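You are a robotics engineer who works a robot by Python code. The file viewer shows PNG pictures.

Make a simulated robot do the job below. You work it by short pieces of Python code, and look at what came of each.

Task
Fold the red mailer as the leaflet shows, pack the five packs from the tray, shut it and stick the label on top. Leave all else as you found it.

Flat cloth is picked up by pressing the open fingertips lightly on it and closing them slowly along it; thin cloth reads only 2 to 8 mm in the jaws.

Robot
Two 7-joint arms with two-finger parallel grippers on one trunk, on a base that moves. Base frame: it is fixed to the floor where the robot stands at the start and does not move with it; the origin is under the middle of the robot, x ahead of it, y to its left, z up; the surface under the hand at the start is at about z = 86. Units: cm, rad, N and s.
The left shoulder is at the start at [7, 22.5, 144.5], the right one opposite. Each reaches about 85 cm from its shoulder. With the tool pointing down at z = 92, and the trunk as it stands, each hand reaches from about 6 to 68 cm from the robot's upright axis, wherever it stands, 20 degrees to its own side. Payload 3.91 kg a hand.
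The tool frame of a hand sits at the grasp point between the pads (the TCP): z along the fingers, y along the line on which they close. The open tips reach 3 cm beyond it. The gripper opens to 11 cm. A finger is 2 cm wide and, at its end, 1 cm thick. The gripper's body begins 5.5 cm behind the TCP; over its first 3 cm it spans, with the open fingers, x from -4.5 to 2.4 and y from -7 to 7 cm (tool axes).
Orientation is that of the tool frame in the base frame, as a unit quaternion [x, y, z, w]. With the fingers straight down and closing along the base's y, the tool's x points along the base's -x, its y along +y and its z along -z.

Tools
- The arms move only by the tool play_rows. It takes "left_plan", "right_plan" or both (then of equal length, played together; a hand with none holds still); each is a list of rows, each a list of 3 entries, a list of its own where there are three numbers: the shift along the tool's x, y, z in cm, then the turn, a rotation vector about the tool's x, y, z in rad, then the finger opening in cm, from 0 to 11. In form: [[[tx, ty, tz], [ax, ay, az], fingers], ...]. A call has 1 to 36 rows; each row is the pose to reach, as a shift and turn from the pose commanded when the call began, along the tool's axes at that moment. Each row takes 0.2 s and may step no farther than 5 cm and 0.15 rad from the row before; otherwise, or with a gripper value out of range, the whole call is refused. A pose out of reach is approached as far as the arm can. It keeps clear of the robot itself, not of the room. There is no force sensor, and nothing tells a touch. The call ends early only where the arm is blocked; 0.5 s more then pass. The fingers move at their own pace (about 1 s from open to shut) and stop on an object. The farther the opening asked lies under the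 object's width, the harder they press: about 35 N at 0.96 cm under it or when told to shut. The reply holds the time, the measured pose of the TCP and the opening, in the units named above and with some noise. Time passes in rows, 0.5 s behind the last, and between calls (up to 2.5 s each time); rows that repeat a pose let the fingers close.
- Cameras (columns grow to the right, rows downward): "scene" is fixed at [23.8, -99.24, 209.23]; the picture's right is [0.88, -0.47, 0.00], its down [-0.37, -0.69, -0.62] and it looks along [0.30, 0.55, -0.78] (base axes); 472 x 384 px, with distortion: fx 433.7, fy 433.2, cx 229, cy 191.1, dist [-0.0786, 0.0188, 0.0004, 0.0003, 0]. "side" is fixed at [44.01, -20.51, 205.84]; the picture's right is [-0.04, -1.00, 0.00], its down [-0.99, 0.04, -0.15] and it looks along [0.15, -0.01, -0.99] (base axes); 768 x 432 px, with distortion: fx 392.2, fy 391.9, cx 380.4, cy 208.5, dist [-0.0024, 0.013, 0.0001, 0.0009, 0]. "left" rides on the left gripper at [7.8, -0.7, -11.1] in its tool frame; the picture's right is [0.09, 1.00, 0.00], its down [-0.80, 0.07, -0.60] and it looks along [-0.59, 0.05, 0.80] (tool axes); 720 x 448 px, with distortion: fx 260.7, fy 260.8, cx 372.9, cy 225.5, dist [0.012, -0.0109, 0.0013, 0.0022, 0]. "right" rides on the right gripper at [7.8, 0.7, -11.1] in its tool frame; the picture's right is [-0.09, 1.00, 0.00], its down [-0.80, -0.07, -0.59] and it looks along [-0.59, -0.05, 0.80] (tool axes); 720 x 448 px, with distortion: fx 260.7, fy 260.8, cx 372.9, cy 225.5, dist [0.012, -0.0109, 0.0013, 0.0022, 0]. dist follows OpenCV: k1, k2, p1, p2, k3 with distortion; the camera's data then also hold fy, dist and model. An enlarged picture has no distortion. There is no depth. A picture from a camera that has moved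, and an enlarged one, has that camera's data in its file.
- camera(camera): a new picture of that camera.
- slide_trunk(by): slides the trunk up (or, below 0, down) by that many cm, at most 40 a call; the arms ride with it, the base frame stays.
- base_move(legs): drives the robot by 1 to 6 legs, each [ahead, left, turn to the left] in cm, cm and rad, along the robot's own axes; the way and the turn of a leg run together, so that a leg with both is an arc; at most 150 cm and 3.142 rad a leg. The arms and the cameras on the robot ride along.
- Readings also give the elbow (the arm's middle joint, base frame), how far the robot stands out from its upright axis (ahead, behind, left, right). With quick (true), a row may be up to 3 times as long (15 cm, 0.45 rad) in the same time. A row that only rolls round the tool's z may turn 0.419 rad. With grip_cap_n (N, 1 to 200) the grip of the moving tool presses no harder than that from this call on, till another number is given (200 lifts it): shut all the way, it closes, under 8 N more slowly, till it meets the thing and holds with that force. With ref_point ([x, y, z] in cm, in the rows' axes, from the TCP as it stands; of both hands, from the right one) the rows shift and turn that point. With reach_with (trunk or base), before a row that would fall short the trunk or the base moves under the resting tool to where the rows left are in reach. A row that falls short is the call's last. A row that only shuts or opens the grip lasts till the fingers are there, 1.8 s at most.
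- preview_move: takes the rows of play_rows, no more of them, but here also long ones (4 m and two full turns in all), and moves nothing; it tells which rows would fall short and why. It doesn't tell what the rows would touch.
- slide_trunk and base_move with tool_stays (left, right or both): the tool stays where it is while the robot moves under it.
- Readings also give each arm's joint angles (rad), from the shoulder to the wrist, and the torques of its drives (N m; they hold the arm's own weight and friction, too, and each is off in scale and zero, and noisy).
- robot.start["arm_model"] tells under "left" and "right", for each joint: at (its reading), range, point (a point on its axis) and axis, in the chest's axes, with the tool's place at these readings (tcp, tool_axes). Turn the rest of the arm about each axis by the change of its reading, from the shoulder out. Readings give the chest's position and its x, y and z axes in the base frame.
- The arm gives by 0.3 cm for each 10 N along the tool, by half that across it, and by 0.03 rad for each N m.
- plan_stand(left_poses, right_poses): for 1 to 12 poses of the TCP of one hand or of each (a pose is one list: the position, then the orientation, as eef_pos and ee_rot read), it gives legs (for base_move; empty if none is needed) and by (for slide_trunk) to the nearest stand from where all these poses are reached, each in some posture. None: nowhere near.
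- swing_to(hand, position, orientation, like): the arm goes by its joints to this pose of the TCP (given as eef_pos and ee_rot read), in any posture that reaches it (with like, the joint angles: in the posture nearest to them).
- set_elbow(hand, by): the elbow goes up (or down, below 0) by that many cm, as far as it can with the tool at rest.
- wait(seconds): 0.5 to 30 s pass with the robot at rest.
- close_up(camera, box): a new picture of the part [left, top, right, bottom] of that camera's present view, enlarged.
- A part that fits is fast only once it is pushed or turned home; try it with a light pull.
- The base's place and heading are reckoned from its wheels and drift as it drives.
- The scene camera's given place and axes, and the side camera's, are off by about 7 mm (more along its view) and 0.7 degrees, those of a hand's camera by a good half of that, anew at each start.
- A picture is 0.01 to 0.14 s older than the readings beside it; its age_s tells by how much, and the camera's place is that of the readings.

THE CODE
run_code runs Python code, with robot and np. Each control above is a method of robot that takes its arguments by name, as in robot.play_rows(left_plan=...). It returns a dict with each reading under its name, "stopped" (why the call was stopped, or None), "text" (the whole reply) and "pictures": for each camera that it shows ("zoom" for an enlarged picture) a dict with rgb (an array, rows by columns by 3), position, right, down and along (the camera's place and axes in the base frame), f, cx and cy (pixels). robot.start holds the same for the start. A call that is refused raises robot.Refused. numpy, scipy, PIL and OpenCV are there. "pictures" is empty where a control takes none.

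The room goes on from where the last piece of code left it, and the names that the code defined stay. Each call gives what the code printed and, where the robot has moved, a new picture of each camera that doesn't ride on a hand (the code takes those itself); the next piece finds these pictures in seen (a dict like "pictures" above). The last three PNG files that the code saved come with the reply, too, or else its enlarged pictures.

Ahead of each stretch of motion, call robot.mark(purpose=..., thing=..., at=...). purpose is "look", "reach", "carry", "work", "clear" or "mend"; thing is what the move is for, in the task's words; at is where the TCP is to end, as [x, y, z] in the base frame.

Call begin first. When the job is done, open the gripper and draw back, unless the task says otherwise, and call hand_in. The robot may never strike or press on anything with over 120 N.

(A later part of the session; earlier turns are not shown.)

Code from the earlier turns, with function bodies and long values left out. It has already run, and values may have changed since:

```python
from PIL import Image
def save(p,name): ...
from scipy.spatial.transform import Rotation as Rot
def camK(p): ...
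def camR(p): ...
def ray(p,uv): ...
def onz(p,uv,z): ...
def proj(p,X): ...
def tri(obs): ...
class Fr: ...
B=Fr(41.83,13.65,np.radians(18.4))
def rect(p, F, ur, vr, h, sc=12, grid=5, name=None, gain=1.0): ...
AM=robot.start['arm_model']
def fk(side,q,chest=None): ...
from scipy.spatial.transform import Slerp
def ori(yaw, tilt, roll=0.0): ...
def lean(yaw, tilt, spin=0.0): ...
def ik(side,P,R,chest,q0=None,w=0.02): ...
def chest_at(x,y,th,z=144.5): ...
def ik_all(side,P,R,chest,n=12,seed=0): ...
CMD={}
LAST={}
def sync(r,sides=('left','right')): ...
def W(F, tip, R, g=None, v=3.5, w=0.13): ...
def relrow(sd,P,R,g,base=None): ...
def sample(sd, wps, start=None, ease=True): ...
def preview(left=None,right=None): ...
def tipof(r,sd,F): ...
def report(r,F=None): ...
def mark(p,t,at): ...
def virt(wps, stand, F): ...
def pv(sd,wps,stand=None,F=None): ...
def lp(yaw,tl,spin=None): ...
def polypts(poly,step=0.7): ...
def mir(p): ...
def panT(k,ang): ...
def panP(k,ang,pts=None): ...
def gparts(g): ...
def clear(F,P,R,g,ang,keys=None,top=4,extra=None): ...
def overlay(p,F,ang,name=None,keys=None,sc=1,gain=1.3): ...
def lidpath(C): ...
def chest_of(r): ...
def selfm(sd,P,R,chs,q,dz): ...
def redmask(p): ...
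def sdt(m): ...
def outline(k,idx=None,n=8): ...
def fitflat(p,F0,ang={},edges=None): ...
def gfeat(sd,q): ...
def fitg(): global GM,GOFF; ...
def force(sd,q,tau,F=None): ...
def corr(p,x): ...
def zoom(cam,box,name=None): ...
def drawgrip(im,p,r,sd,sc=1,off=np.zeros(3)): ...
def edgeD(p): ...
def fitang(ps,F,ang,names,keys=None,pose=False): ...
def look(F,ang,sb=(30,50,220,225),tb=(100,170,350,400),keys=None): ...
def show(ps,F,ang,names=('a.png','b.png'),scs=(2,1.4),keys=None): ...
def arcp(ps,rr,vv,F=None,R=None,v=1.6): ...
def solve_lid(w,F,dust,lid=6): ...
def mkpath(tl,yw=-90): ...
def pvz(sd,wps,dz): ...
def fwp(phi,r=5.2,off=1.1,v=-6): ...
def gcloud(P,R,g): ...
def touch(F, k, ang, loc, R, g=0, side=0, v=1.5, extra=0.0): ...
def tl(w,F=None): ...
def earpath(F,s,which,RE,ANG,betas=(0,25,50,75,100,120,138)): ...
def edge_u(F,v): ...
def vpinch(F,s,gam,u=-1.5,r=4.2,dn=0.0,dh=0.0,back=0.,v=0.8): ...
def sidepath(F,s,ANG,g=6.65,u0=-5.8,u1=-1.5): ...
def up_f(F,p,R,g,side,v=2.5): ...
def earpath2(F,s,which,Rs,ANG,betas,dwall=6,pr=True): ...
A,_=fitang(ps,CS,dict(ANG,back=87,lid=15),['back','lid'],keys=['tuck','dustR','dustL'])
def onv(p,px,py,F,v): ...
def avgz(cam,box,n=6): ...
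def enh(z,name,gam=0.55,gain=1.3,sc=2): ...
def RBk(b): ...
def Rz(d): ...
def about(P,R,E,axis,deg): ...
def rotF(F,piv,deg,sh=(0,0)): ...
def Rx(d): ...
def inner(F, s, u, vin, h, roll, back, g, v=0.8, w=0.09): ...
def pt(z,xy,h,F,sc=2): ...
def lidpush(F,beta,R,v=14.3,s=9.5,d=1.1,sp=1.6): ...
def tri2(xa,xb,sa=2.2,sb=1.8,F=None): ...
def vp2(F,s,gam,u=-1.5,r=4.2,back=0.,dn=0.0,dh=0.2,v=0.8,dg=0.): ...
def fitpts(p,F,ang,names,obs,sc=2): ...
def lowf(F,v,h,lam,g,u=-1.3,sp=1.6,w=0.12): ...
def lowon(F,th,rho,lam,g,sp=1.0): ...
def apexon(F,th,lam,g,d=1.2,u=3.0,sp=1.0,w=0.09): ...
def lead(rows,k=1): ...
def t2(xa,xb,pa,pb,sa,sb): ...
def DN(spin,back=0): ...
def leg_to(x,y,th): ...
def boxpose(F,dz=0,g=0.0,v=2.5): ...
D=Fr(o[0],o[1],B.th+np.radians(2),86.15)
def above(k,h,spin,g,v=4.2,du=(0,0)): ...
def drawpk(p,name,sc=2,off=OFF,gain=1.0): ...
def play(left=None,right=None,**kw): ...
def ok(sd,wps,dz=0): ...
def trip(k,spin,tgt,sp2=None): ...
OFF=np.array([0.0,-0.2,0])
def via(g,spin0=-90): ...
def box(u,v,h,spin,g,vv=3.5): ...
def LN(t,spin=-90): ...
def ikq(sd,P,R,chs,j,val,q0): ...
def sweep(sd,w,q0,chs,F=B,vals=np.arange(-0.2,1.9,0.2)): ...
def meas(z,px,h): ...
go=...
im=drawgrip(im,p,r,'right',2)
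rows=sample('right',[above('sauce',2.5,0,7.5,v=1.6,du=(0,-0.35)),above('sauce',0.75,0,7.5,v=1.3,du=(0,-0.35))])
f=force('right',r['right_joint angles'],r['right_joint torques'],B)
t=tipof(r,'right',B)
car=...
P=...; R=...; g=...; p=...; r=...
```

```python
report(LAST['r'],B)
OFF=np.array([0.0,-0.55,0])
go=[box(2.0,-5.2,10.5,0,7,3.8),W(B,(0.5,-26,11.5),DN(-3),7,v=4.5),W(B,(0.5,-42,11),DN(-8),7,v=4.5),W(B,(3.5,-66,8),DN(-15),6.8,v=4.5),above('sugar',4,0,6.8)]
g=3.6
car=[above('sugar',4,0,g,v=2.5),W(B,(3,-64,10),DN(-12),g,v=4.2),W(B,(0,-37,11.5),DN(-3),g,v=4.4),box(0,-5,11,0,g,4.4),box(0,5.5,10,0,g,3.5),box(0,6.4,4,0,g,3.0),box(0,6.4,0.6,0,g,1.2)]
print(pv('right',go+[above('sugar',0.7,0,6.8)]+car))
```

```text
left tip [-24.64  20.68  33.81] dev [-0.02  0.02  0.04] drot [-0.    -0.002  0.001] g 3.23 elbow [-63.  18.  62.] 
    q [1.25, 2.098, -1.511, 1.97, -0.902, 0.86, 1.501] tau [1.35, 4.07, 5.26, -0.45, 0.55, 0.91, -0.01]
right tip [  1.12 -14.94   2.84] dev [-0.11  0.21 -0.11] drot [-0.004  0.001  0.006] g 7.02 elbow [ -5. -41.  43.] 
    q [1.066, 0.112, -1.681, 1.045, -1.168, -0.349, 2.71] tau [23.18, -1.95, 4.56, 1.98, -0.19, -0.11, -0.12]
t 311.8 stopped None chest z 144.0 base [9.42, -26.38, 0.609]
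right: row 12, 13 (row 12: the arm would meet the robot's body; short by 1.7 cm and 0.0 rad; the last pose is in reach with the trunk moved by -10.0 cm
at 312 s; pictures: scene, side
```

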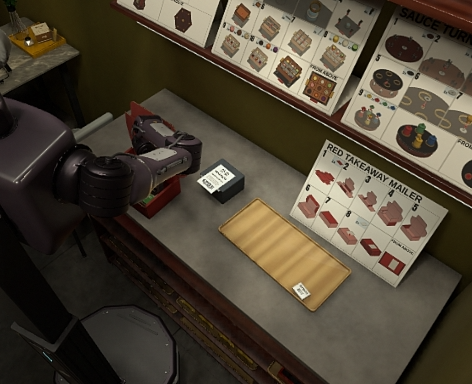

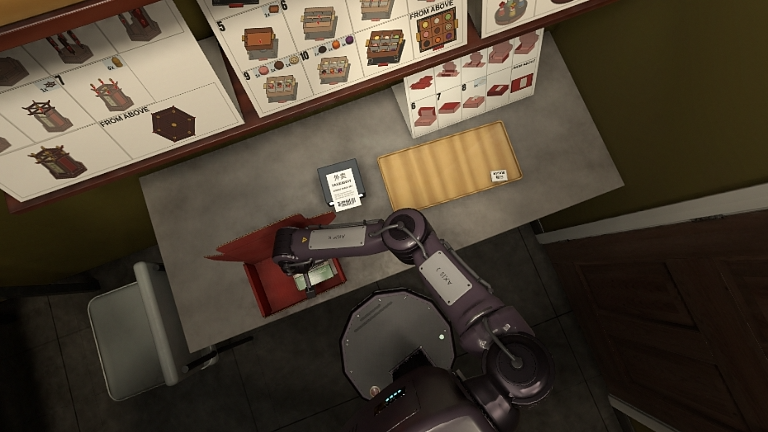

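```python
for sp,u,v in ((0,-3,6.4),(0,-4,6.3),(-90,-2.5,4.9),(-45,-2.5,5.8),(-90,0,4.9)):
    car=[above('sugar',4,0,g,v=2.5),W(B,(3,-64,10),DN(-15+0.1*sp),g,v=4.2),W(B,(0,-37,11.5),DN(-3+0.6*sp),g,v=4.4),box(u,-5,11,sp,g,4.4),box(u,v-0.8,10,sp,g,3.5),box(u,v,4,sp,g,3.0),box(u,v,0.6,sp,g,1.2)]
    print(sp,u,v,pv('right',go+[above('sugar',0.7,0,6.8)]+car))
```

```text
0 -3 6.4 right: row 13 (row 13: the arm would meet the robot's body; short by 3.2 cm and 0.0 rad; the last pose is in reach with the trunk moved by -5.0 cm
0 -4 6.3 right: row 13 (row 13: the arm would meet the robot's body; short by 2.3 cm and 0.0 rad; the last pose is in reach with the trunk moved by -5.0 cm
-90 -2.5 4.9 right: row 9, 10, 11, 12, 13 (row 9: joint 5, 7 at its end ; short by 11.8 cm and 0.244 rad; another posture of the arm reaches the last pose
-45 -2.5 5.8 right: row 9, 10, 11, 12, 13 (row 9: joint 5, 7 at its end ; short by 4.5 cm and 0.035 rad; the last pose is in reach with the trunk moved by -15.0 cm
-90 0 4.9 right: row 9, 10, 11, 12, 13 (row 9: joint 5, 7 at its end ; short by 11.8 cm and 0.244 rad; the last pose is in reach with the trunk moved by -5.0 cm
at 312 s; pictures: scene, side
```

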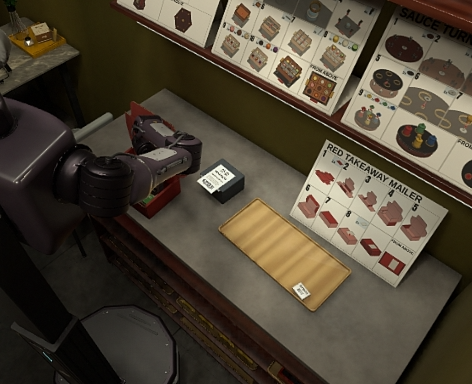

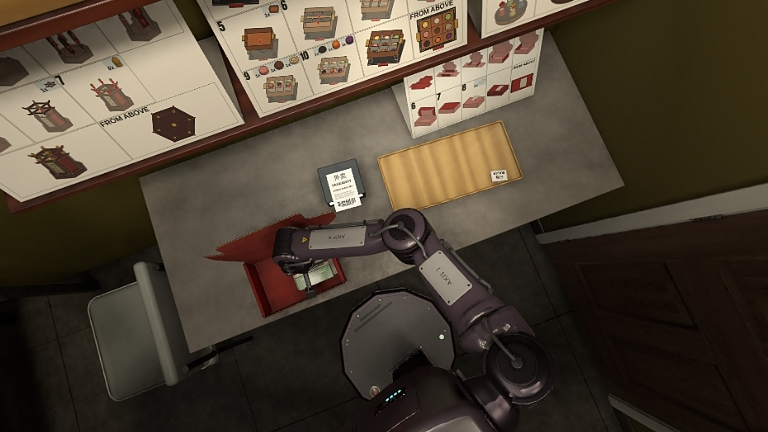

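```python
if ok('right',go+[above('sugar',0.7,0,6.8)]):
    mark('reach','sugar pack',above('sugar',0.7,0,6.8))
    r=play(right=go,quiet=True); report(r,B)
    p=robot.camera(camera='right')['pictures']['right']
    im=drawpk(p,'a.png',2,off=OFF+np.array([0.2,0.0,0]))
    im=drawgrip(im,p,r,'right',2); Image.fromarray(im).save('a.png')
```

```text
left tip [-24.43  20.37  33.77] dev [ 0.2  -0.29  0.  ] drot [ 0.    -0.003 -0.001] g 3.23 elbow [-63.  18.  62.] 
    q [1.248, 2.089, -1.517, 1.962, -0.899, 0.862, 1.497] tau [1.55, 4.11, 5.42, -0.57, 0.54, 0.93, -0.02]
right tip [  5.42 -78.12   3.94] dev [ 0.2   0.14 -0.06] drot [0.    0.    0.007] g 7.32 elbow [-16. -73.  53.] 
    q [0.838, 1.351, -1.623, 1.086, -0.803, 0.195, 1.983] tau [11.7, 8.57, 3.68, -2.04, -0.24, -0.15, -0.09]
t 317.8 stopped None chest z 144.07 base [9.42, -26.38, 0.609]
at 318 s; pictures: scene, side, a.png
```

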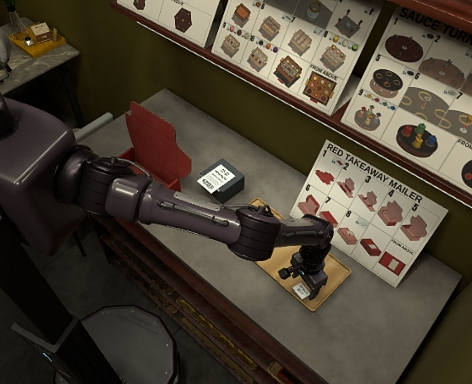

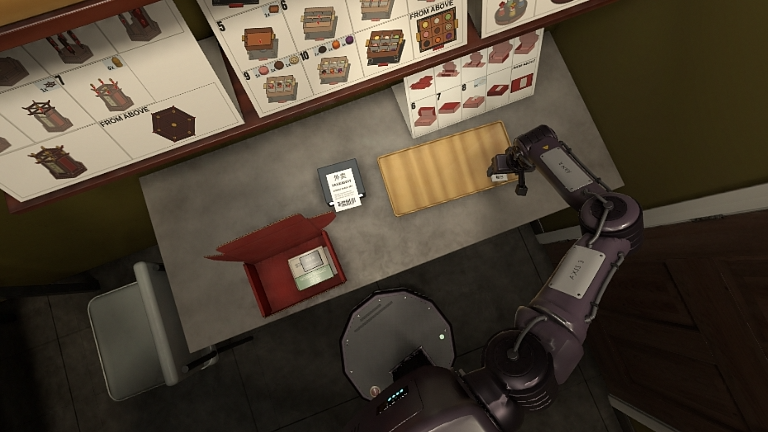

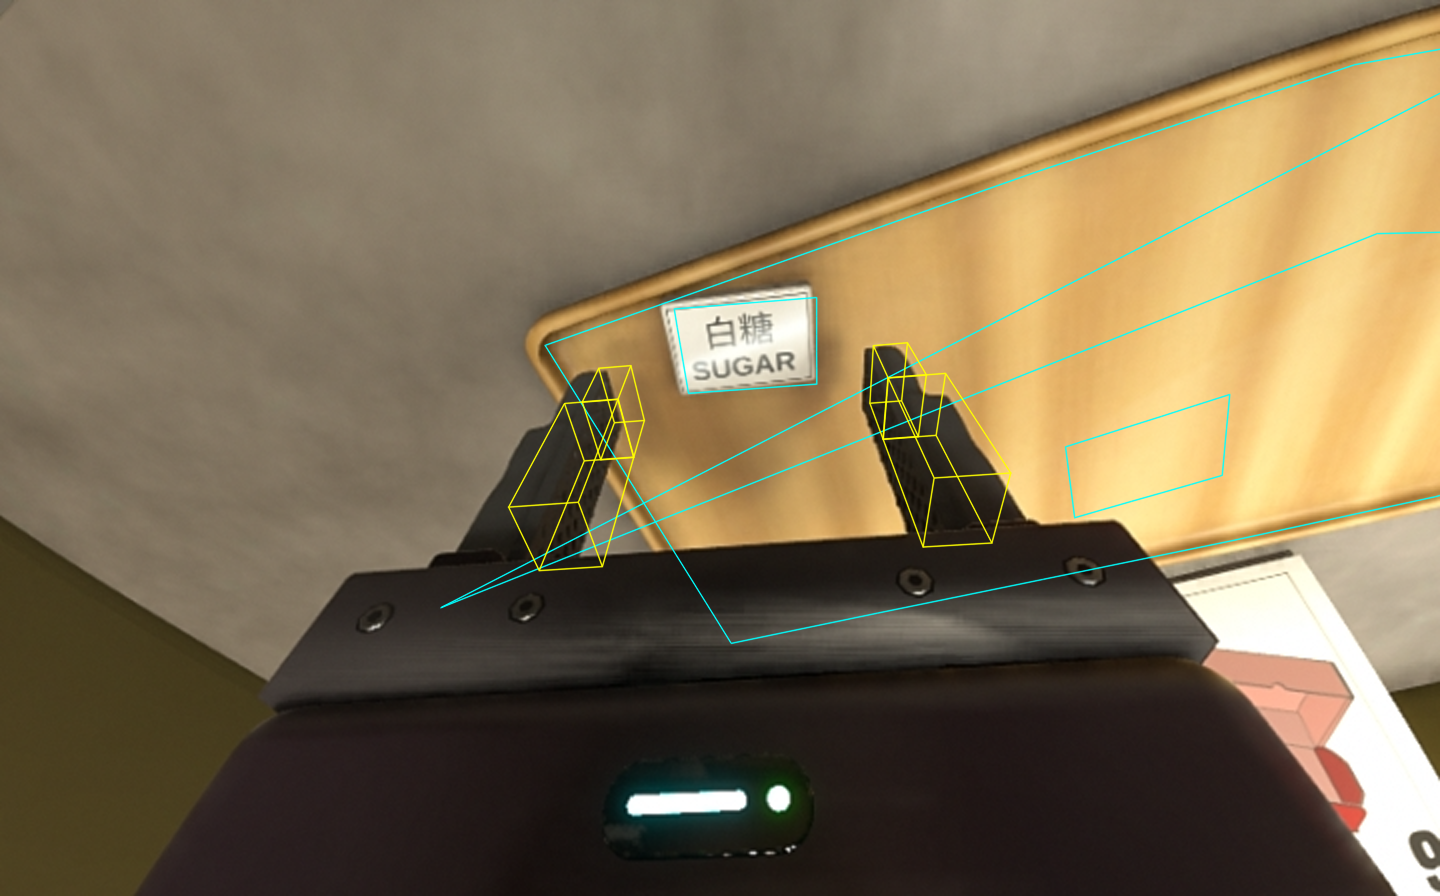

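```python
rows=sample('right',[above('sugar',2.5,0,6.4,v=1.6,du=(0.35,0)),above('sugar',0.72,0,6.4,v=1.2,du=(0.35,0))])
rows=[(a,b,6.4) for a,b,c in rows]
P,R,g=rows[-1]
r=play(right=rows+[(P,R,3.6)],grip_cap_n=10,quiet=True)
f=force('right',r['right_joint angles'],r['right_joint torques'],B); t=tipof(r,'right',B); print(f,t,r['right_gripper_width'])
p=robot.camera(camera='right')['pictures']['right']; enh(p,'a.png',1,1,2)
```

```text
[ 1.5  1.1 -0.3] [  5.46783827 -78.04810106   0.71003   ] 4.98
at 320 s; pictures: scene, side, a.png
```

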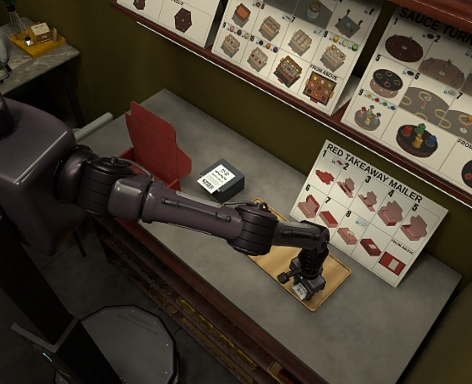

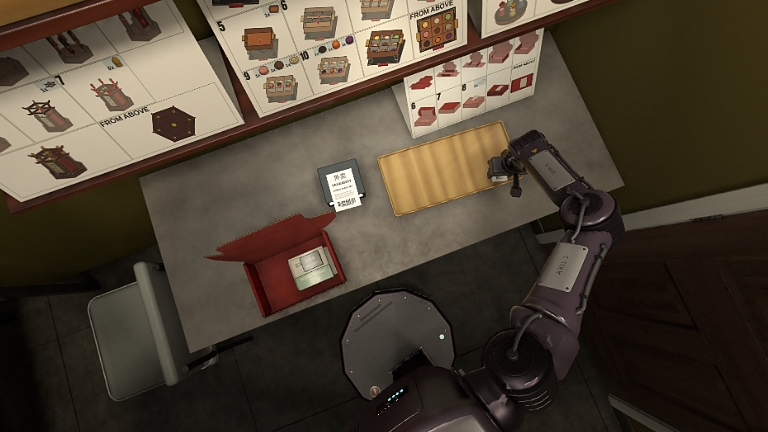

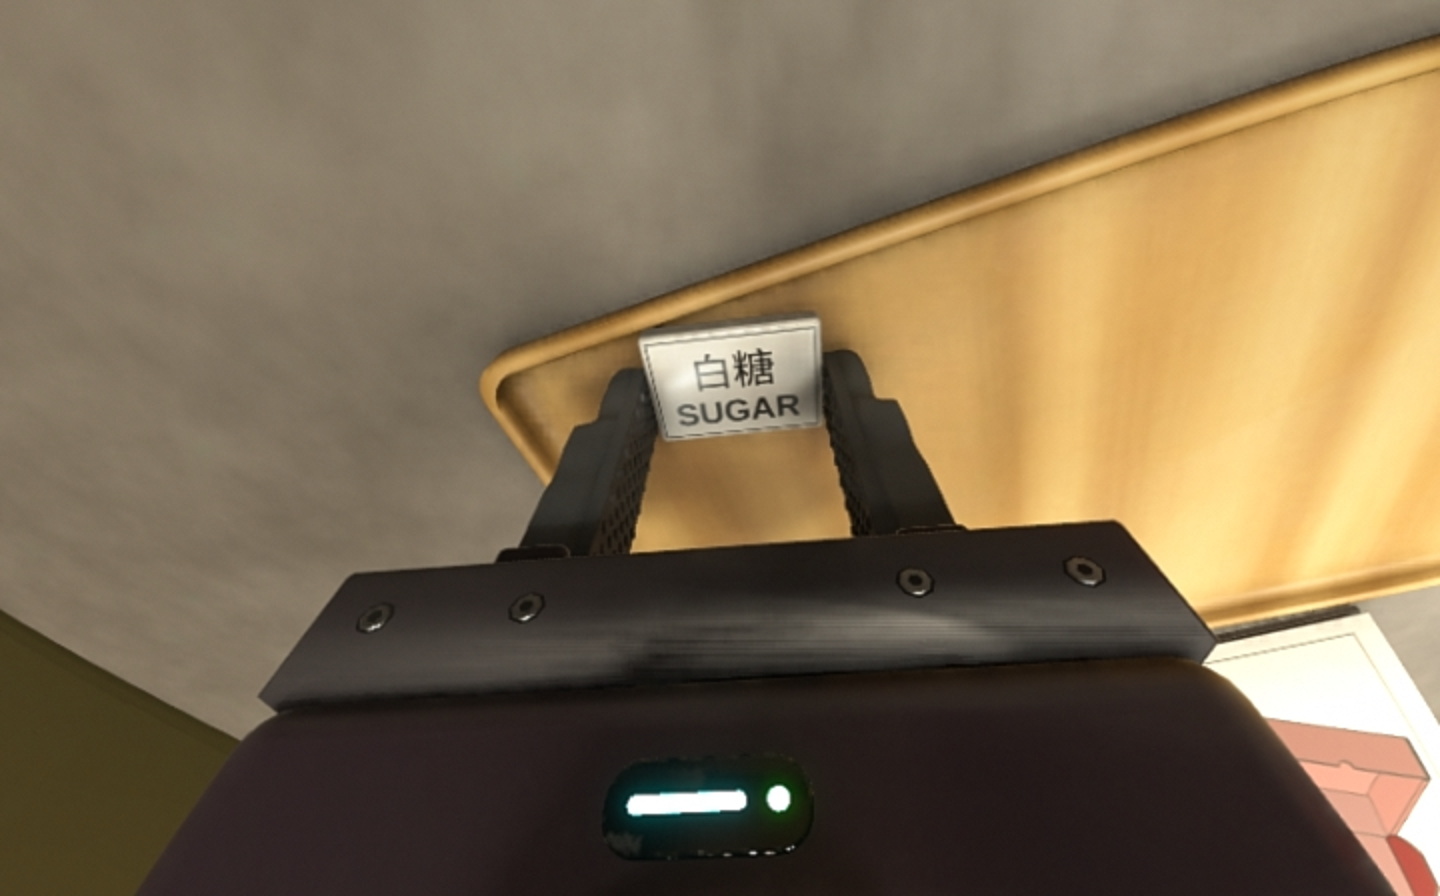

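```python
g=3.6
def carS(u,v,h):
    return [above('sugar',4,0,g,v=2.5,du=(0.35,0)),W(B,(3,-64,10),DN(-12),g,v=4.2),W(B,(0,-37,11.5),DN(-3),g,v=4.4),box(u*0.6,min(v-6,-5),11,0,g,4.4),box(u,v-0.5,10,0,g,3.5),box(u,v,h+2.5,0,g,3.0),box(u,v,h,0,g,1.2)]
car=carS(-2.5,6.6,0.65)
if not ok('right',car): car=carS(2.0,-5.1,3.95)
if ok('right',car):
    mark('carry','sugar pack',car[-1])
    r=play(right=car,quiet=True); print(tipof(r,'right',D),force('right',r['right_joint angles'],r['right_joint torques'],D),r['right_gripper_width'])
    p=robot.camera(camera='right')['pictures']['right']; enh(p,'a.png',1,1,2)
    if not r['stopped'] and 'short' not in r['text'] and r['right_gripper_width']>4.5:
        P,R,g=CMD['right']
        mark('clear','sugar pack',P+np.array([0,0,8]))
        r=play(right=[(P,R,6.1)],quiet=True); print(r['right_gripper_width'])
        p=robot.camera(camera='right')['pictures']['right']; enh(p,'b.png',1,1,2)
    report(r,D)
```

```text
right right: row 6, 7 (row 6: the arm would meet the robot's body; short by 1.9 cm and 0.0 rad; the last pose is in reach with the trunk moved by -5.0 cm
[ 1.40670641 -4.86991611  3.72002999] [0.2 0.  5.9] 4.98
6.03
left tip [-22.93  31.46  33.55] dev [ 0.12 -0.02 -0.07] drot [ 0.    -0.001 -0.002] g 3.23 elbow [-62.  30.  62.] 
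    q [1.25, 2.096, -1.515, 1.97, -0.899, 0.86, 1.499] tau [1.37, 4.1, 5.27, -0.42, 0.56, 0.93, -0.04]
right tip [ 1.43 -4.98  3.76] dev [-0.12  0.14 -0.19] drot [-0.006 -0.001  0.004] g 6.03 elbow [ -5. -31.  43.] 
    q [1.068, 0.122, -1.651, 1.075, -1.197, -0.372, 2.726] tau [22.82, -2.38, 4.64, 2.05, -0.14, -0.09, -0.13]
t 326.3 stopped None chest z 144.12 base [9.42, -26.38, 0.609]
at 326 s; pictures: scene, side, a.png, b.png
```

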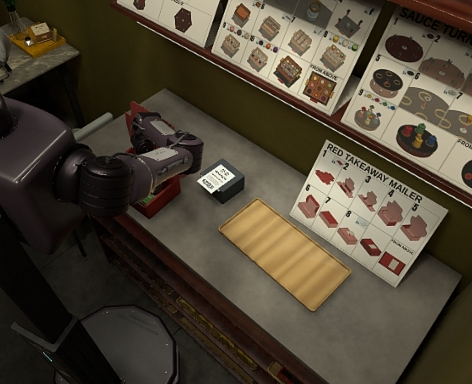

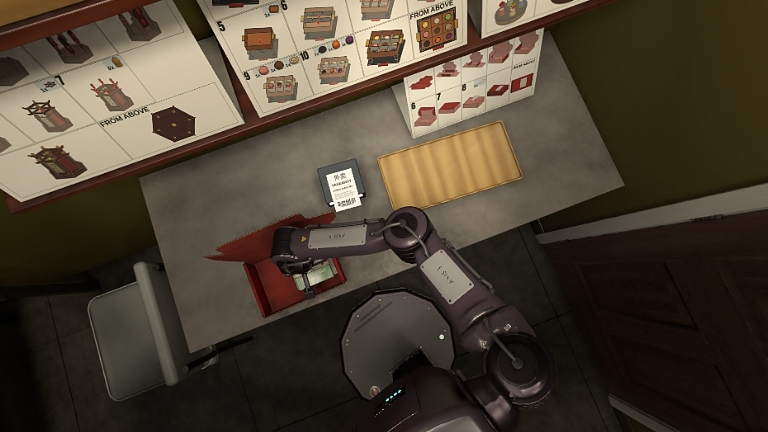

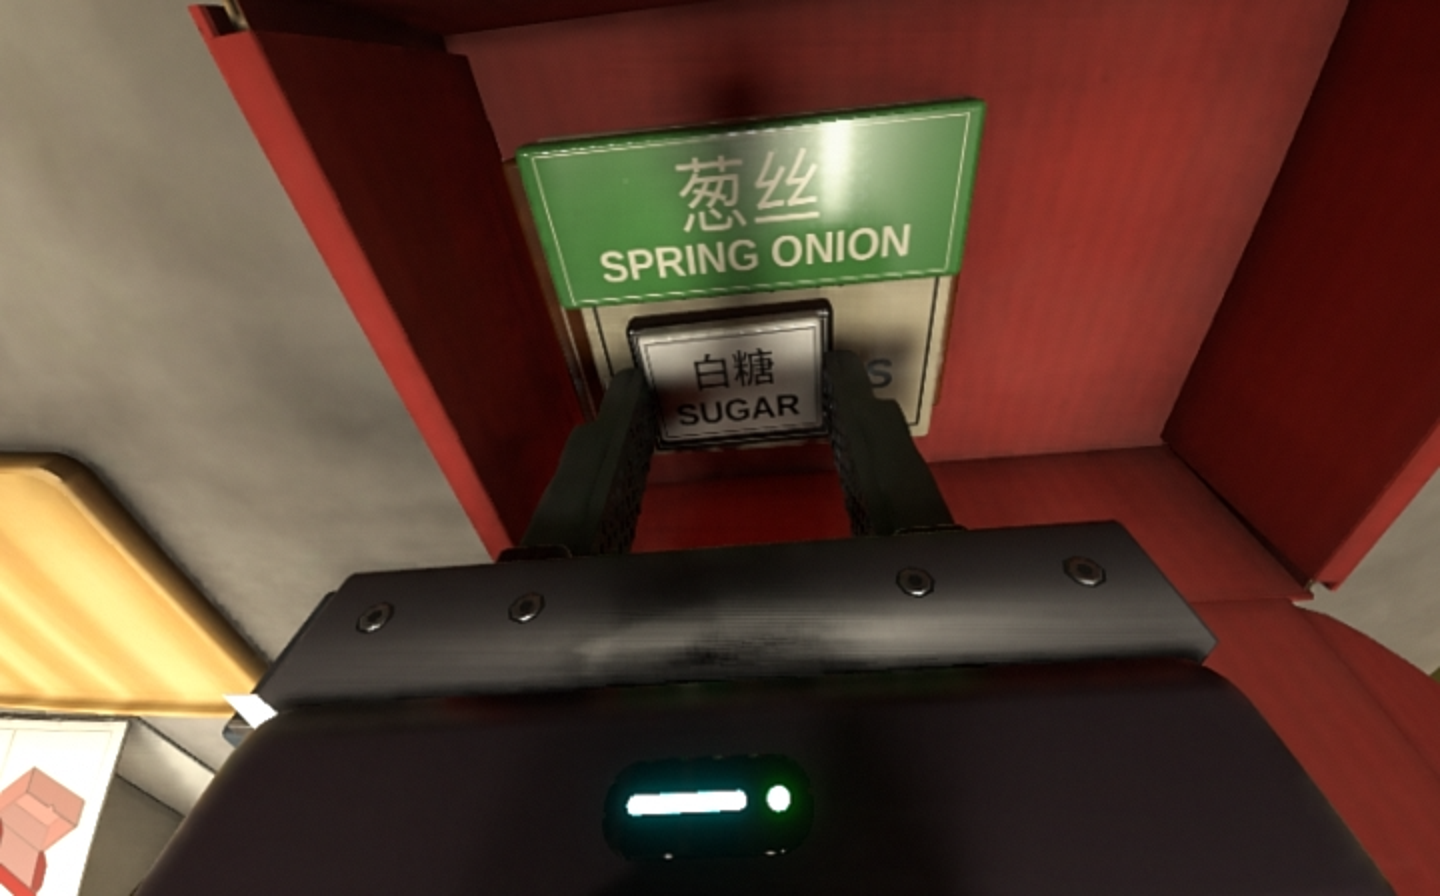

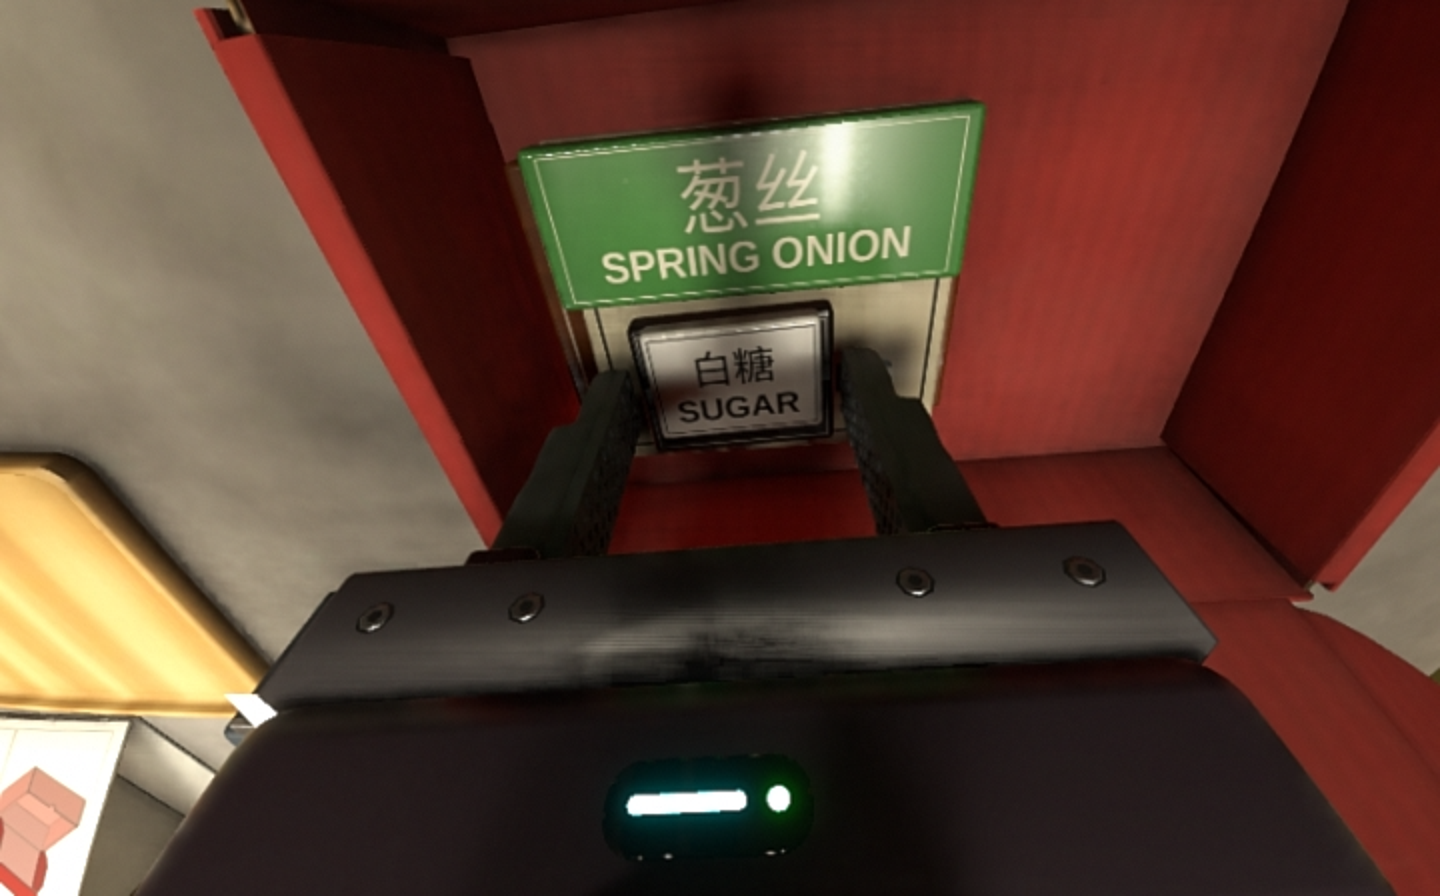

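```python
def Ae(e,dL=0,dR=0,tk=0,back=84):
    a=dict(A); a.update(back=back,lid=180-back-e,dustL=dL,dustR=dR,tuck=tk); return a
def flapW(F,s,a,ss=10.8,ww=4.0,beta=20,g=None,out=0,v=3.0,w=0.11):
    sg=1 if s=='L' else -1; Rk,tk=panT('dust'+s,a); b=np.radians(beta)
    z=-np.array([np.cos(b),sg*np.sin(b),0]); x=np.array([-np.sin(b),sg*np.cos(b),0]); y=np.cross(z,x)
    X=np.array([15.2+ss,sg*(11.2+ww),0.1])-z*out
    return W(F,Rk@X+tk,Rk@np.array([x,y,z]).T,g,v=v,w=w)
def tuckW(F,s,a,r=3.4,vv=9.5,g=None,out=0,v=3.0,w=0.11,cam=-1,dn=0):
    sg=1 if s=='L' else -1; Rk,tk=panT('tuck',a)
    z=np.array([0,-sg,0.]); x=np.array([cam*1.,0,0]); y=np.cross(z,x)
    X=np.array([30.5+r,sg*(vv+out),0.1+dn])
    return W(F,Rk@X+tk,Rk@np.array([x,y,z]).T,g,v=v,w=w)
KE=['front','back','lid','tuck','dustL','dustR','outL','outR','brL','brR','inL','inR']
for beta in (10,20,30):
  print('beta',beta)
  for e,d in ((97,0),(97,50),(97,97),(70,97),(50,97),(35,95),(28,95)):
    a=Ae(e,d,d); w=flapW(D,'L',a,beta=beta,g=0.25)
    print(e,d,tl(w,D),'elev',round(np.degrees(np.arcsin(-w['R'][2,2]))),clear(D,w['P'],w['R'],0.25,a,keys=[k for k in KE if k!='dustL'],top=2),'low',round((gcloud(w['P'],w['R'],0.25)[:,2].min()-86.1),1))
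for e,t in ((35,0),(35,50),(33,90),(30,97),(24,97),(21,97),(19,97)):
    a=Ae(e,88,88,t); w=tuckW(D,'L',a,g=0.25)
    print(e,t,tl(w,D),'tip',panP('tuck',a,[[37.1,0,0.1]])[0].round(1),clear(D,w['P'],w['R'],0.25,a,keys=[k for k in KE if k!='tuck'],top=3),'low',round((gcloud(w['P'],w['R'],0.25)[:,2].min()-86.1),1))
print(panP('front',A,[[-15,0,0.1]]))
```

```text
beta 10
97 0 [ 9.9 15.2 18.1] elev 78 [(2.3, 'tuck', 'box'), (3.0, 'lid', 'tip+')] low 17.9
97 50 [ 6.9 13.8 18.5] elev 84 [(2.0, 'tuck', 'box'), (3.0, 'lid', 'tip+')] low 18.4
97 97 [ 6.  10.7 18.6] elev 87 [(0.9, 'tuck', 'box'), (2.3, 'tuck', 'body')] low 18.6
70 97 [ 1.2 10.7 16.2] elev 60 [(0.9, 'tuck', 'box'), (2.3, 'tuck', 'body')] low 15.7
50 97 [-1.4 10.7 13.1] elev 40 [(0.9, 'tuck', 'box'), (2.3, 'tuck', 'body')] low 12.3
35 95 [-2.5 10.9 10.3] elev 25 [(1.0, 'tuck', 'box'), (1.9, 'brL', 'tip+')] low 6.2
28 95 [-2.8 10.9  9. ] elev 18 [(0.5, 'brL', 'tip+'), (0.5, 'inL', 'tip+')] low 3.0
beta 20
97 0 [ 9.9 15.2 18.1] elev 69 [(3.1, 'lid', 'tip+'), (3.1, 'lid', 'tip-')] low 17.7
97 50 [ 6.9 13.8 18.5] elev 75 [(3.1, 'lid', 'tip+'), (3.1, 'lid', 'tip-')] low 18.2
97 97 [ 6.  10.7 18.6] elev 77 [(2.8, 'tuck', 'box'), (2.9, 'lid', 'tip-')] low 18.4
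70 97 [ 1.2 10.7 16.2] elev 50 [(2.8, 'tuck', 'box'), (2.9, 'lid', 'tip-')] low 15.6
50 97 [-1.4 10.7 13.1] elev 30 [(2.8, 'tuck', 'box'), (2.9, 'lid', 'tip-')] low 10.4
35 95 [-2.5 10.9 10.3] elev 15 [(1.8, 'brL', 'tip+'), (1.8, 'inL', 'tip+')] low 3.7
28 95 [-2.8 10.9  9. ] elev 8 [(0.4, 'brL', 'tip+'), (0.4, 'inL', 'tip+')] low 0.6
beta 30
97 0 [ 9.9 15.2 18.1] elev 59 [(3.1, 'lid', 'tip+'), (3.1, 'lid', 'tip-')] low 17.5
97 50 [ 6.9 13.8 18.5] elev 65 [(3.1, 'lid', 'tip+'), (3.1, 'lid', 'tip-')] low 18.0
97 97 [ 6.  10.7 18.6] elev 67 [(3.0, 'lid', 'tip-'), (3.1, 'lid', 'tip+')] low 18.3
70 97 [ 1.2 10.7 16.2] elev 40 [(3.0, 'lid', 'tip-'), (3.1, 'lid', 'tip+')] low 15.4
50 97 [-1.4 10.7 13.1] elev 20 [(3.0, 'lid', 'tip-'), (3.1, 'lid', 'tip+')] low 7.7
35 95 [-2.5 10.9 10.3] elev 5 [(1.8, 'brL', 'tip+'), (1.8, 'inL', 'tip+')] low 1.3
28 95 [-2.8 10.9  9. ] elev -2 [(0.2, 'brL', 'fin+'), (0.2, 'inL', 'fin+')] low -1.7
35 0 [-6.7  9.5 18.1] tip [-9.3  0.  20. ] [(2.4, 'lid', 'fin+'), (2.4, 'lid', 'fin-'), (2.4, 'lid', 'tip+')] low 10.0
35 50 [-7.2  9.5 15.3] tip [-10.3   0.   14.5] [(1.9, 'dustL', 'fin-'), (2.2, 'dustL', 'tip-'), (2.4, 'lid', 'fin+')] low 8.2
33 90 [-6.1  9.5 12.9] tip [-7.8  0.  10.2] [(0.2, 'dustL', 'fin-'), (0.4, 'dustL', 'tip-'), (1.6, 'dustL', 'fin+')] low 6.7
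30 97 [-6.   9.5 11.9] tip [-7.2  0.   9. ] [(0.1, 'dustL', 'tip-'), (0.2, 'dustL', 'fin-'), (1.3, 'dustL', 'fin+')] low 5.9
24 97 [-6.4  9.5 10.4] tip [-7.3  0.   7.3] [(0.1, 'dustL', 'tip-'), (0.2, 'dustL', 'fin-'), (1.3, 'dustL', 'fin+')] low 4.3
21 97 [-6.5  9.5  9.6] tip [-7.3  0.   6.5] [(0.1, 'dustL', 'tip-'), (0.2, 'dustL', 'fin-'), (0.7, 'brL', 'fin-')] low 3.5
19 97 [-6.6  9.5  9.1] tip [-7.2  0.   5.9] [(0.1, 'dustL', 'tip-'), (0.2, 'dustL', 'fin-'), (0.3, 'brL', 'fin-')] low 3.0
[[-8.59737851  0.          7.21083155]]
at 326 s; pictures: none, as the robot has not moved
```

```python
def flapPath(F,s,beta,d0,e0=97,e1=35,dm=97):
    P=[flapW(F,s,Ae(e0,d0,d0),beta=beta,g=3,out=7),flapW(F,s,Ae(e0,d0,d0),beta=beta,g=3)]
    P+=[flapW(F,s,Ae(e0,d,d),beta=beta,g=0) for d in (25,50,75,dm)]
    P+=[flapW(F,s,Ae(e,dm,dm),beta=beta,g=0) for e in (80,65,50,e1)]
    return P
def tuckPath(F,s,beta,cam=-1):
    a=Ae(35,90,90,0); sg=1 if s=='L' else -1
    w0=flapW(F,s,a,beta=beta,g=2.5,out=5); w2=tuckW(F,s,a,g=3,out=4,cam=cam)
    Rm=Slerp([0,1],Rot.from_matrix([w0['R'],w2['R']]))(0.5).as_matrix()
    w1=W(F,(-9,sg*16,13),F.R.T@Rm,3)
    return [w0,w1,w2,tuckW(F,s,a,g=3,cam=cam)]+[tuckW(F,s,Ae(e,90,90,t),g=0,cam=cam) for e,t in ((35,35),(35,70),(32,95),(21,95))]
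upR=[box(2,-5.1,11,0,6),W(D,(0,-20,24),DN(30),3)]
for st in ((-45,0,0,0),(-50,0,0,0),(-55,0,0,0),(-50,0,0,-12),(-55,0,0,-12),(-60,0,0,-12),(-55,0,0,-24)):
    print(st)
    print('  L',pv('left',flapPath(D,'L',20,-25)+tuckPath(D,'L',20),st,D)[:230])
    print('  R',pv('right',upR[1:]+flapPath(D,'R',20,0),st,D)[:230])
```

```text
(-45, 0, 0, 0)
  L left: row 10, 11, 12, 13, 14, 15, 16, 17 (row 10: joint 3, 7 at its end ; short by 2.4 cm and 0.175 rad; another posture of the arm reaches the last pose
  R right: row 11 (row 11: joint 3, 7 at its end ; short by 2.4 cm and 0.175 rad; another posture of the arm reaches the last pose
(-50, 0, 0, 0)
  L left: row 1, 2, 10, 11, 12, 13, 14, 15, 16, 17 (row 1: joint 3 at its end ; short by 2.1 cm and 0.087 rad; another posture of the arm reaches the last pose
  R right: row 11 (row 11: joint 3, 7 at its end ; short by 2.5 cm and 0.175 rad; another posture of the arm reaches the last pose
(-55, 0, 0, 0)
  L left: row 1, 2, 3, 10, 16, 17, 18 (row 1: joint 3 at its end ; short by 7.1 cm and 0.279 rad; another posture of the arm reaches the last pose
  R every row is in reach
(-50, 0, 0, -12)
  L left: row 1, 2, 8, 12, 13, 14, 15, 16, 17, 18 (row 1: joint 3 at its end ; short by 3.5 cm and 0.157 rad; another posture of the arm reaches the last pose
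  R right: row 9 (row 9: joint 5, 7 at its end ; short by 1.9 cm and 0.14 rad; another posture of the arm reaches the last pose
(-55, 0, 0, -12)
  L left: row 1, 2, 3, 12, 13, 14, 15, 16, 17, 18 (row 1: joint 3 at its end ; short by 8.5 cm and 0.332 rad; another posture of the arm reaches the last pose
  R every row is in reach
(-60, 0, 0, -12)
  L left: row 1, 2, 3, 12, 13, 14, 15, 16, 17, 18 (row 1: joint 3 at its end ; short by 13.2 cm and 0.471 rad; another posture of the arm reaches the last pose
  R right: row 2, 3, 4 (row 2: joint 3 at its end ; short by 3.5 cm and 0.332 rad; another posture of the arm reaches the last pose
(-55, 0, 0, -24)
  L left: row 1, 2, 3, 8, 9, 10, 11, 12, 13, 14, 15, 16, 17, 18 (row 1: joint 3 at its end ; short by 12.7 cm and 0.471 rad; another posture of the arm reaches the last pose
  R right: row 2, 3, 9, 10, 11 (row 2: joint 3 at its end ; short by 3.0 cm and 0.279 rad; another posture of the arm reaches the last pose
at 326 s; pictures: scene, side
```

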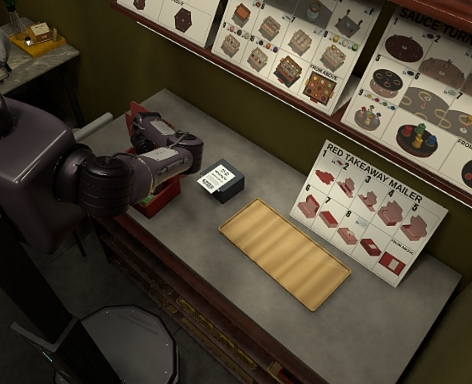

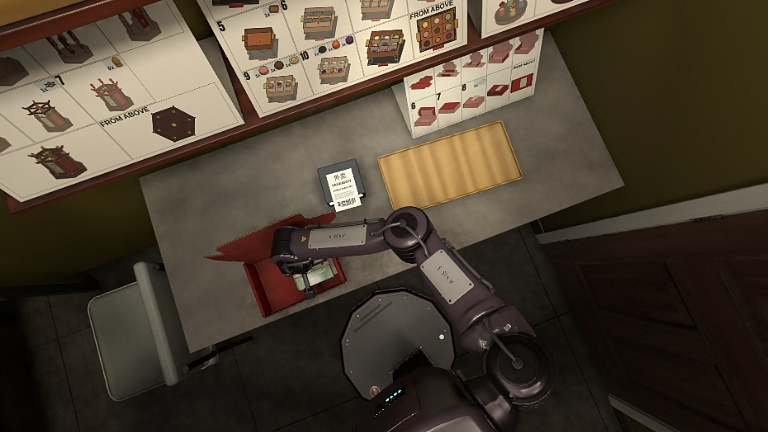

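```python
def jac(sd,q,chs):
    T,A_,pts,axs=fk(sd,q,chs); J=np.array([np.concatenate([np.cross(axs[j],T-pts[j]),20*axs[j]]) for j in range(7)]).T
    return T,A_,pts,J
def err(T,A_,P,R): return np.concatenate([P-T,20*Rot.from_matrix(R@A_.T).as_rotvec()])
def proj_ik(sd,q,P,R,chs,n=12):
    q=np.array(q,float)
    for i in range(n):
        T,A_,pts,J=jac(sd,q,chs); e=err(T,A_,P,R)
        if np.linalg.norm(e)<0.02: break
        dq=J.T@np.linalg.solve(J@J.T+0.5*np.eye(6),e); q+=dq*min(1,0.3/np.abs(dq).max())
    return q,np.linalg.norm(e)
def arcs(sd,q,P,R,chs,step=0.12):
    lo,hi=np.array(AM[sd]['range']).T; out=[]
    for dr in (1,-1):
        x=np.array(q); n0=None; L=[]
        for i in range(70):
            T,A_,pts,J=jac(sd,x,chs); nv=np.linalg.svd(J)[2][-1]
            if n0 is None: nv=nv*np.sign(nv[1]+1e-9)*dr
            elif nv@n0<0: nv=-nv
            n0=nv; x,e=proj_ik(sd,x+step*nv,P,R,chs,3)
            if (x<lo).any() or (x>hi).any(): break
            L.append(x.copy())
        out.append(L)
    return out[1][::-1]+[np.array(q)]+out[0]
def stand_chest(st,F=D):
    S=F.w([st[0],st[1],0]); return chest_at(S[0],S[1],F.th+np.radians(st[2]),144.1+st[3])
import time; t_=time.time()
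def survey(sd,wps,st,F=D,n=8):
    chs=stand_chest(st,F)
    for i,w in enumerate(wps):
        sols=ik_all(sd,w['P'],w['R'],chs,n=n); seen_=[]
        print(i+1,tl(w,F))
        for mg,q in sols:
            if any(np.abs(np.array(a)-q).max(1).min()<0.2 for a in seen_): continue
            a=arcs(sd,q,w['P'],w['R'],chs); seen_.append(a)
            print('    ',a[0].round(1),F.l(fk(sd,a[0],chs)[2][3]).round(0),'..',a[len(a)//2].round(1),'..',a[-1].round(1),F.l(fk(sd,a[-1],chs)[2][3]).round(0),len(a))
PL=flapPath(D,'L',20,-25)+tuckPath(D,'L',20)
survey('left',[PL[i] for i in (1,3,5,7,9,11,13,15,17)],(-52,0,0,-8)); print(time.time()-t_)
```

```text
1 [11.6 14.8 17.9]
     [ 1.4 -0.1  0.2  0.   0.9 -1.7 -2.8] [-15.  20.  46.] .. [ 1.  -0.1  0.3  0.7  0.  -2.  -2. ] .. [ 1.3  0.1  0.4  0.1 -0.9 -1.7 -1.2] [-16.  25.  44.] 29
2 [ 6.9 13.8 18.5]
     [ 2.1  0.4 -2.6  1.5 -0.5  0.5  2.1] [-20.  32.  62.] .. [ 1.7  0.6 -1.9  1.4 -1.1  0.2  1.8] .. [ 1.3  0.6 -1.2  1.3 -1.4 -0.2  1.5] [-20.  38.  44.] 18
     [ 0.6 -0.4  0.5  1.5 -0.9 -2.  -0.1] [-27.  12.  28.] .. [ 0.5 -0.2  0.1  1.6  0.  -1.9 -0.7] .. [ 0.6 -0.  -0.3  1.5  1.  -2.  -1.3] [-27.  22.  26.] 21
3 [ 6.  10.7 18.6]
     [ 0.5 -0.3  0.1  1.5 -1.1 -2.   1.1] [-29.  14.  26.] .. [ 0.5 -0.  -0.3  1.6  0.1 -1.9  0.4] .. [ 0.7  0.1 -0.7  1.5  1.1 -2.  -0.3] [-25.  25.  28.] 24
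4 [ 0.5 10.7 15.5]
     [-0.1 -0.3 -0.4  2.   1.  -0.9 -0.8] [-47.  12.  22.] .. [ 0.4  0.7 -0.9  2.1 -0.  -1.3  1.2] .. [ 1.5  0.6 -1.9  2.  -1.1 -1.   3. ] [-19.  38.  48.] 49
     [ 2.   0.1 -2.5  2.  -0.8 -0.7 -2.8] [-18.  25.  62.] .. [ 1.9  0.2 -2.4  2.  -0.9 -0.7 -2.9] .. [ 1.9  0.3 -2.4  2.  -0.9 -0.8 -3. ] [-17.  30.  58.] 4
5 [-2.5 10.7 10.4]
     [-0.6 -0.3 -0.2  1.9  0.1 -0.  -0.3] [-58.  12.  25.] .. [-0.2  0.4 -0.9  1.8  0.9 -0.3  0.3] .. [ 0.5  0.6 -1.8  1.7  1.4 -0.7  0.6] [-32.  37.  27.] 25
     [ 1.4  0.2 -2.5  1.9 -0.7 -1.7 -3. ] [-16.  28.  44.] .. [ 1.3  0.2 -2.3  1.8 -1.1 -1.7 -2.7] .. [ 1.2  0.3 -2.2  1.7 -1.5 -1.8 -2.5] [-18.  29.  39.] 9
6 [-9. 16. 13.]
     [-0.3 -0.1  0.6  1.6 -1.4  0.2 -0.7] [-52.  20.  21.] .. [-0.3  1.  -0.6  1.8  0.4  0.6  0.2] .. [ 1.   0.9 -2.5  1.6  1.4  0.2  0.7] [-30.  46.  38.] 46
7 [-6.7  9.5 18.1]
     [ 0.3  0.6 -0.4  1.3 -1.4  0.7 -1. ] [-35.  39.  27.] .. [ 0.8  1.  -1.5  1.5 -0.1  1.1 -0.2] .. [ 1.4  0.7 -2.6  1.4  1.2  0.8  0.7] [-23.  42.  44.] 35
8 [-6.7  9.5 14.2]
     [ 0.4  0.6 -0.5  1.1 -1.4  0.7 -2.3] [-33.  38.  27.] .. [ 0.8  0.9 -1.5  1.4 -0.   1.1 -1.4] .. [ 1.2  0.7 -2.5  1.2  1.3  0.8 -0.5] [-23.  40.  40.] 36
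9 [-6.6  9.5  9.6]
     [ 1.   0.6 -2.4  0.8  1.4  0.9 -1. ] [-24.  37.  34.] .. [ 0.8  0.8 -1.6  1.2  0.1  1.2 -2. ] .. [ 0.6  0.6 -0.9  1.  -1.2  1.  -3. ] [-31.  39.  30.] 32
16.839654207229614
at 326 s; pictures: none, as the robot has not moved
```

```python
def sh(t):
    if 'every row' in t: return 'OK'
    return t.split(': ',1)[1].split('; another')[0].split('; the last')[0].replace('at its end ','').replace('row ','').replace('the arm would meet the robot\'s body','body').replace('short by','')[:70]
t_=time.time()
preL=[W(D,(-12,24,26),lean(0,20,-70),3)]
for beta in (10,20):
  for st in ((-46,0,0,0),(-50,0,0,0),(-54,0,0,0),(-46,0,0,-8),(-50,0,0,-8),(-54,0,0,-8)):
    print(beta,st,'L',sh(pv('left',preL+flapPath(D,'L',beta,-25)+tuckPath(D,'L',beta),st,D)),'| R',sh(pv('right',upR[1:]+flapPath(D,'R',beta,0)+tuckPath(D,'R',beta),st,D)))
print(time.time()-t_)
```

```text
10 (-46, 0, 0, 0) L 1, 11, 12, 13, 14, 15, 16, 17, 18 (1: joint 3, 4 ;  3.4 cm and 0.244 r | R 11, 12, 13, 14, 15, 16, 17, 18 (11: joint 3, 7 ;  1.1 cm and 0.07 rad
10 (-50, 0, 0, 0) L 2, 11, 12, 13, 14, 15, 16, 17, 18 (2: joint 3 ;  0.4 cm and 0.017 rad | R 11, 12, 13, 14, 15, 16, 17, 18 (11: joint 3 ;  1.8 cm and 0.122 rad
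10 (-54, 0, 0, 0) L 2, 3, 4, 17, 18, 19 (2: joint 3 ;  3.0 cm and 0.105 rad | R 16, 17, 18, 19 (16: body;  0.5 cm and 1.501 rad
10 (-46, 0, 0, -8) L 1, 9, 13, 14, 15, 16, 17, 18, 19 (1: joint 4 ;  5.9 cm and 0.419 rad | R 9, 13, 14, 15, 16, 17, 18, 19 (9: joint 5, 7 ;  1.9 cm and 0.14 rad
10 (-50, 0, 0, -8) L 2, 13, 14, 15, 16, 17, 18, 19 (2: joint 3 ;  0.7 cm and 0.017 rad | R 13, 14, 15, 16, 17, 18, 19 (13: joint 3, 7 ;  6.6 cm and 0.96 rad
10 (-54, 0, 0, -8) L 2, 3, 4, 13, 14, 15, 16, 17, 18, 19 (2: joint 3 ;  3.3 cm and 0.105 ra | R 13, 14, 15, 16, 17, 18, 19 (13: joint 3, 7 ;  6.7 cm and 0.977 rad
20 (-46, 0, 0, 0) L 1, 11, 12, 13, 14, 15, 16, 17, 18 (1: joint 3, 4 ;  3.4 cm and 0.244 r | R 11, 12, 13, 14, 15, 16, 17, 18 (11: joint 3, 7 ;  2.4 cm and 0.175 rad
20 (-50, 0, 0, 0) L 2, 3, 11, 12, 13, 14, 15, 16, 17, 18 (2: joint 3 ;  1.2 cm and 0.035 r | R 11, 12, 13, 14, 15, 16, 17, 18 (11: joint 3, 7 ;  2.5 cm and 0.175 rad
20 (-54, 0, 0, 0) L 2, 3, 4, 11, 17, 18, 19 (2: joint 3 ;  3.8 cm and 0.157 rad | R 16, 17, 18, 19 (16: body;  0.5 cm and 1.501 rad
20 (-46, 0, 0, -8) L 1, 8, 9, 13, 14, 15, 16, 17, 18, 19 (1: joint 4 ;  5.9 cm and 0.419 ra | R 8, 9, 13, 14, 15, 16, 17, 18, 19 (8: joint 5, 7 ;  0.8 cm and 0.052 ra
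20 (-50, 0, 0, -8) L 2, 3, 13, 14, 15, 16, 17, 18, 19 (2: joint 3 ;  1.5 cm and 0.052 rad | R 13, 14, 15, 16, 17, 18, 19 (13: joint 3, 7 ;  7.0 cm and 0.995 rad
20 (-54, 0, 0, -8) L 2, 3, 4, 13, 14, 15, 16, 17, 18, 19 (2: joint 3 ;  4.0 cm and 0.157 ra | R 13, 14, 15, 16, 17, 18, 19 (13: joint 3, 7 ;  7.1 cm and 0.995 rad
40.504993200302124
at 326 s; pictures: scene, side
```

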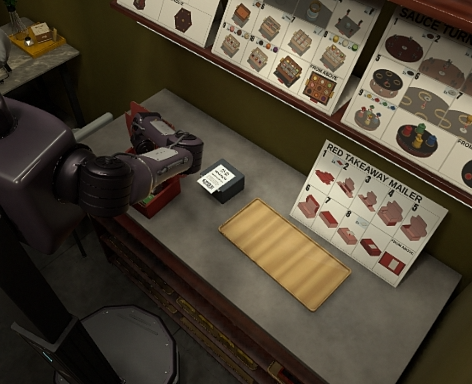

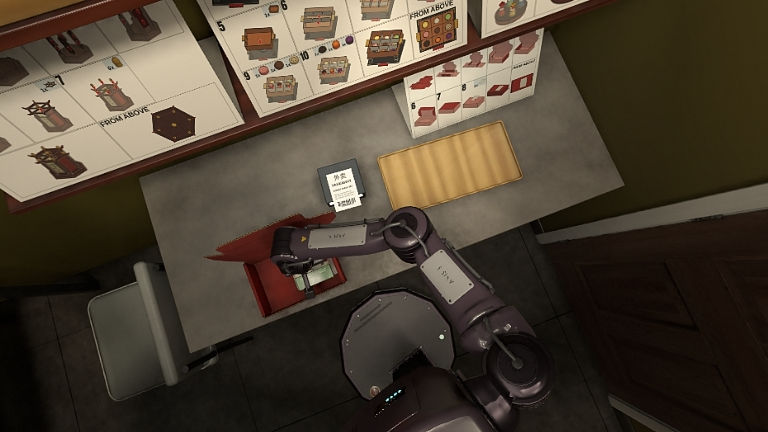

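```python
def flapPath(F,s,beta,d0,e0=97,e1=48,dm=97):
    P=[flapW(F,s,Ae(e0,d0,d0),beta=beta,g=3,out=7),flapW(F,s,Ae(e0,d0,d0),beta=beta,g=3)]
    P+=[flapW(F,s,Ae(e0,d,d),beta=beta,g=0) for d in (35,dm)]
    P+=[flapW(F,s,Ae(e,dm,dm),beta=beta,g=0) for e in (72,e1)]
    return P
def tuckPath(F,s,beta,e1=48,mid=None):
    a=Ae(e1,90,90,0); sg=1 if s=='L' else -1
    w0=flapW(F,s,a,beta=beta,g=2.5,out=5); w2=tuckW(F,s,a,g=3,out=4)
    return [w0]+[W(F,(-6,sg*17,19),lean(sg*mid[0],mid[1],sg*mid[2]),3)]+[w2,tuckW(F,s,a,g=3)]+[tuckW(F,s,Ae(e,90,90,t),g=0) for e,t in ((e1,45),(38,80),(32,95),(21,95))]
preL=[W(D,(-6,24,28),lean(0,20,-70),3)]
t_=time.time()
for st in ((-47,0,0,0),(-49,0,0,-4)):
  for mid in ((-45,55,-90),(-70,55,-120),(-60,70,-70)):
    print(st,mid,'L',sh(pv('left',preL+flapPath(D,'L',12,-25)+tuckPath(D,'L',12,mid=mid),st,D)),'| R',sh(pv('right',upR[1:]+flapPath(D,'R',12,0)+tuckPath(D,'R',12,mid=mid),st,D)))
print(time.time()-t_)
```

```text
(-47, 0, 0, 0) (-45, 55, -90) L 9, 10, 11, 12, 13, 14 (9: joint 3, 7 ;  7.6 cm and 1.309 rad | R 9, 10, 11, 12, 13, 14 (9: joint 3, 7 ;  7.5 cm and 1.292 rad
(-47, 0, 0, 0) (-70, 55, -120) L 9, 10, 11, 12, 13, 14 (9: joint 3, 7 ;  8.5 cm and 1.815 rad | R 9, 10, 11, 12, 13, 14 (9: joint 3, 7 ;  8.4 cm and 1.78 rad
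(-47, 0, 0, 0) (-60, 70, -70) L 9, 10, 11, 12, 13, 14 (9: joint 3, 7 ;  8.2 cm and 1.134 rad | R 9, 10, 11, 12, 13, 14 (9: joint 3, 7 ;  8.2 cm and 1.152 rad
(-49, 0, 0, -4) (-45, 55, -90) L 9, 10, 11, 12, 13, 14, 15 (9: joint 3, 7 ;  7.3 cm and 1.274 rad | R 9, 10, 11, 12, 13, 14, 15 (9: joint 3, 7 ;  7.2 cm and 1.257 rad
(-49, 0, 0, -4) (-70, 55, -120) L 9, 10, 11, 12, 13, 14, 15 (9: joint 3, 7 ;  8.2 cm and 1.763 rad | R 9, 10, 11, 12, 13, 14, 15 (9: joint 3, 7 ;  8.2 cm and 1.763 rad
(-49, 0, 0, -4) (-60, 70, -70) L 9, 10, 11, 12, 13, 14, 15 (9: joint 3 ;  8.0 cm and 1.1 rad | R 9, 10, 11, 12, 13, 14, 15 (9: joint 3, 7 ;  8.0 cm and 1.1 rad
15.82570767402649
at 326 s; pictures: scene, side
```

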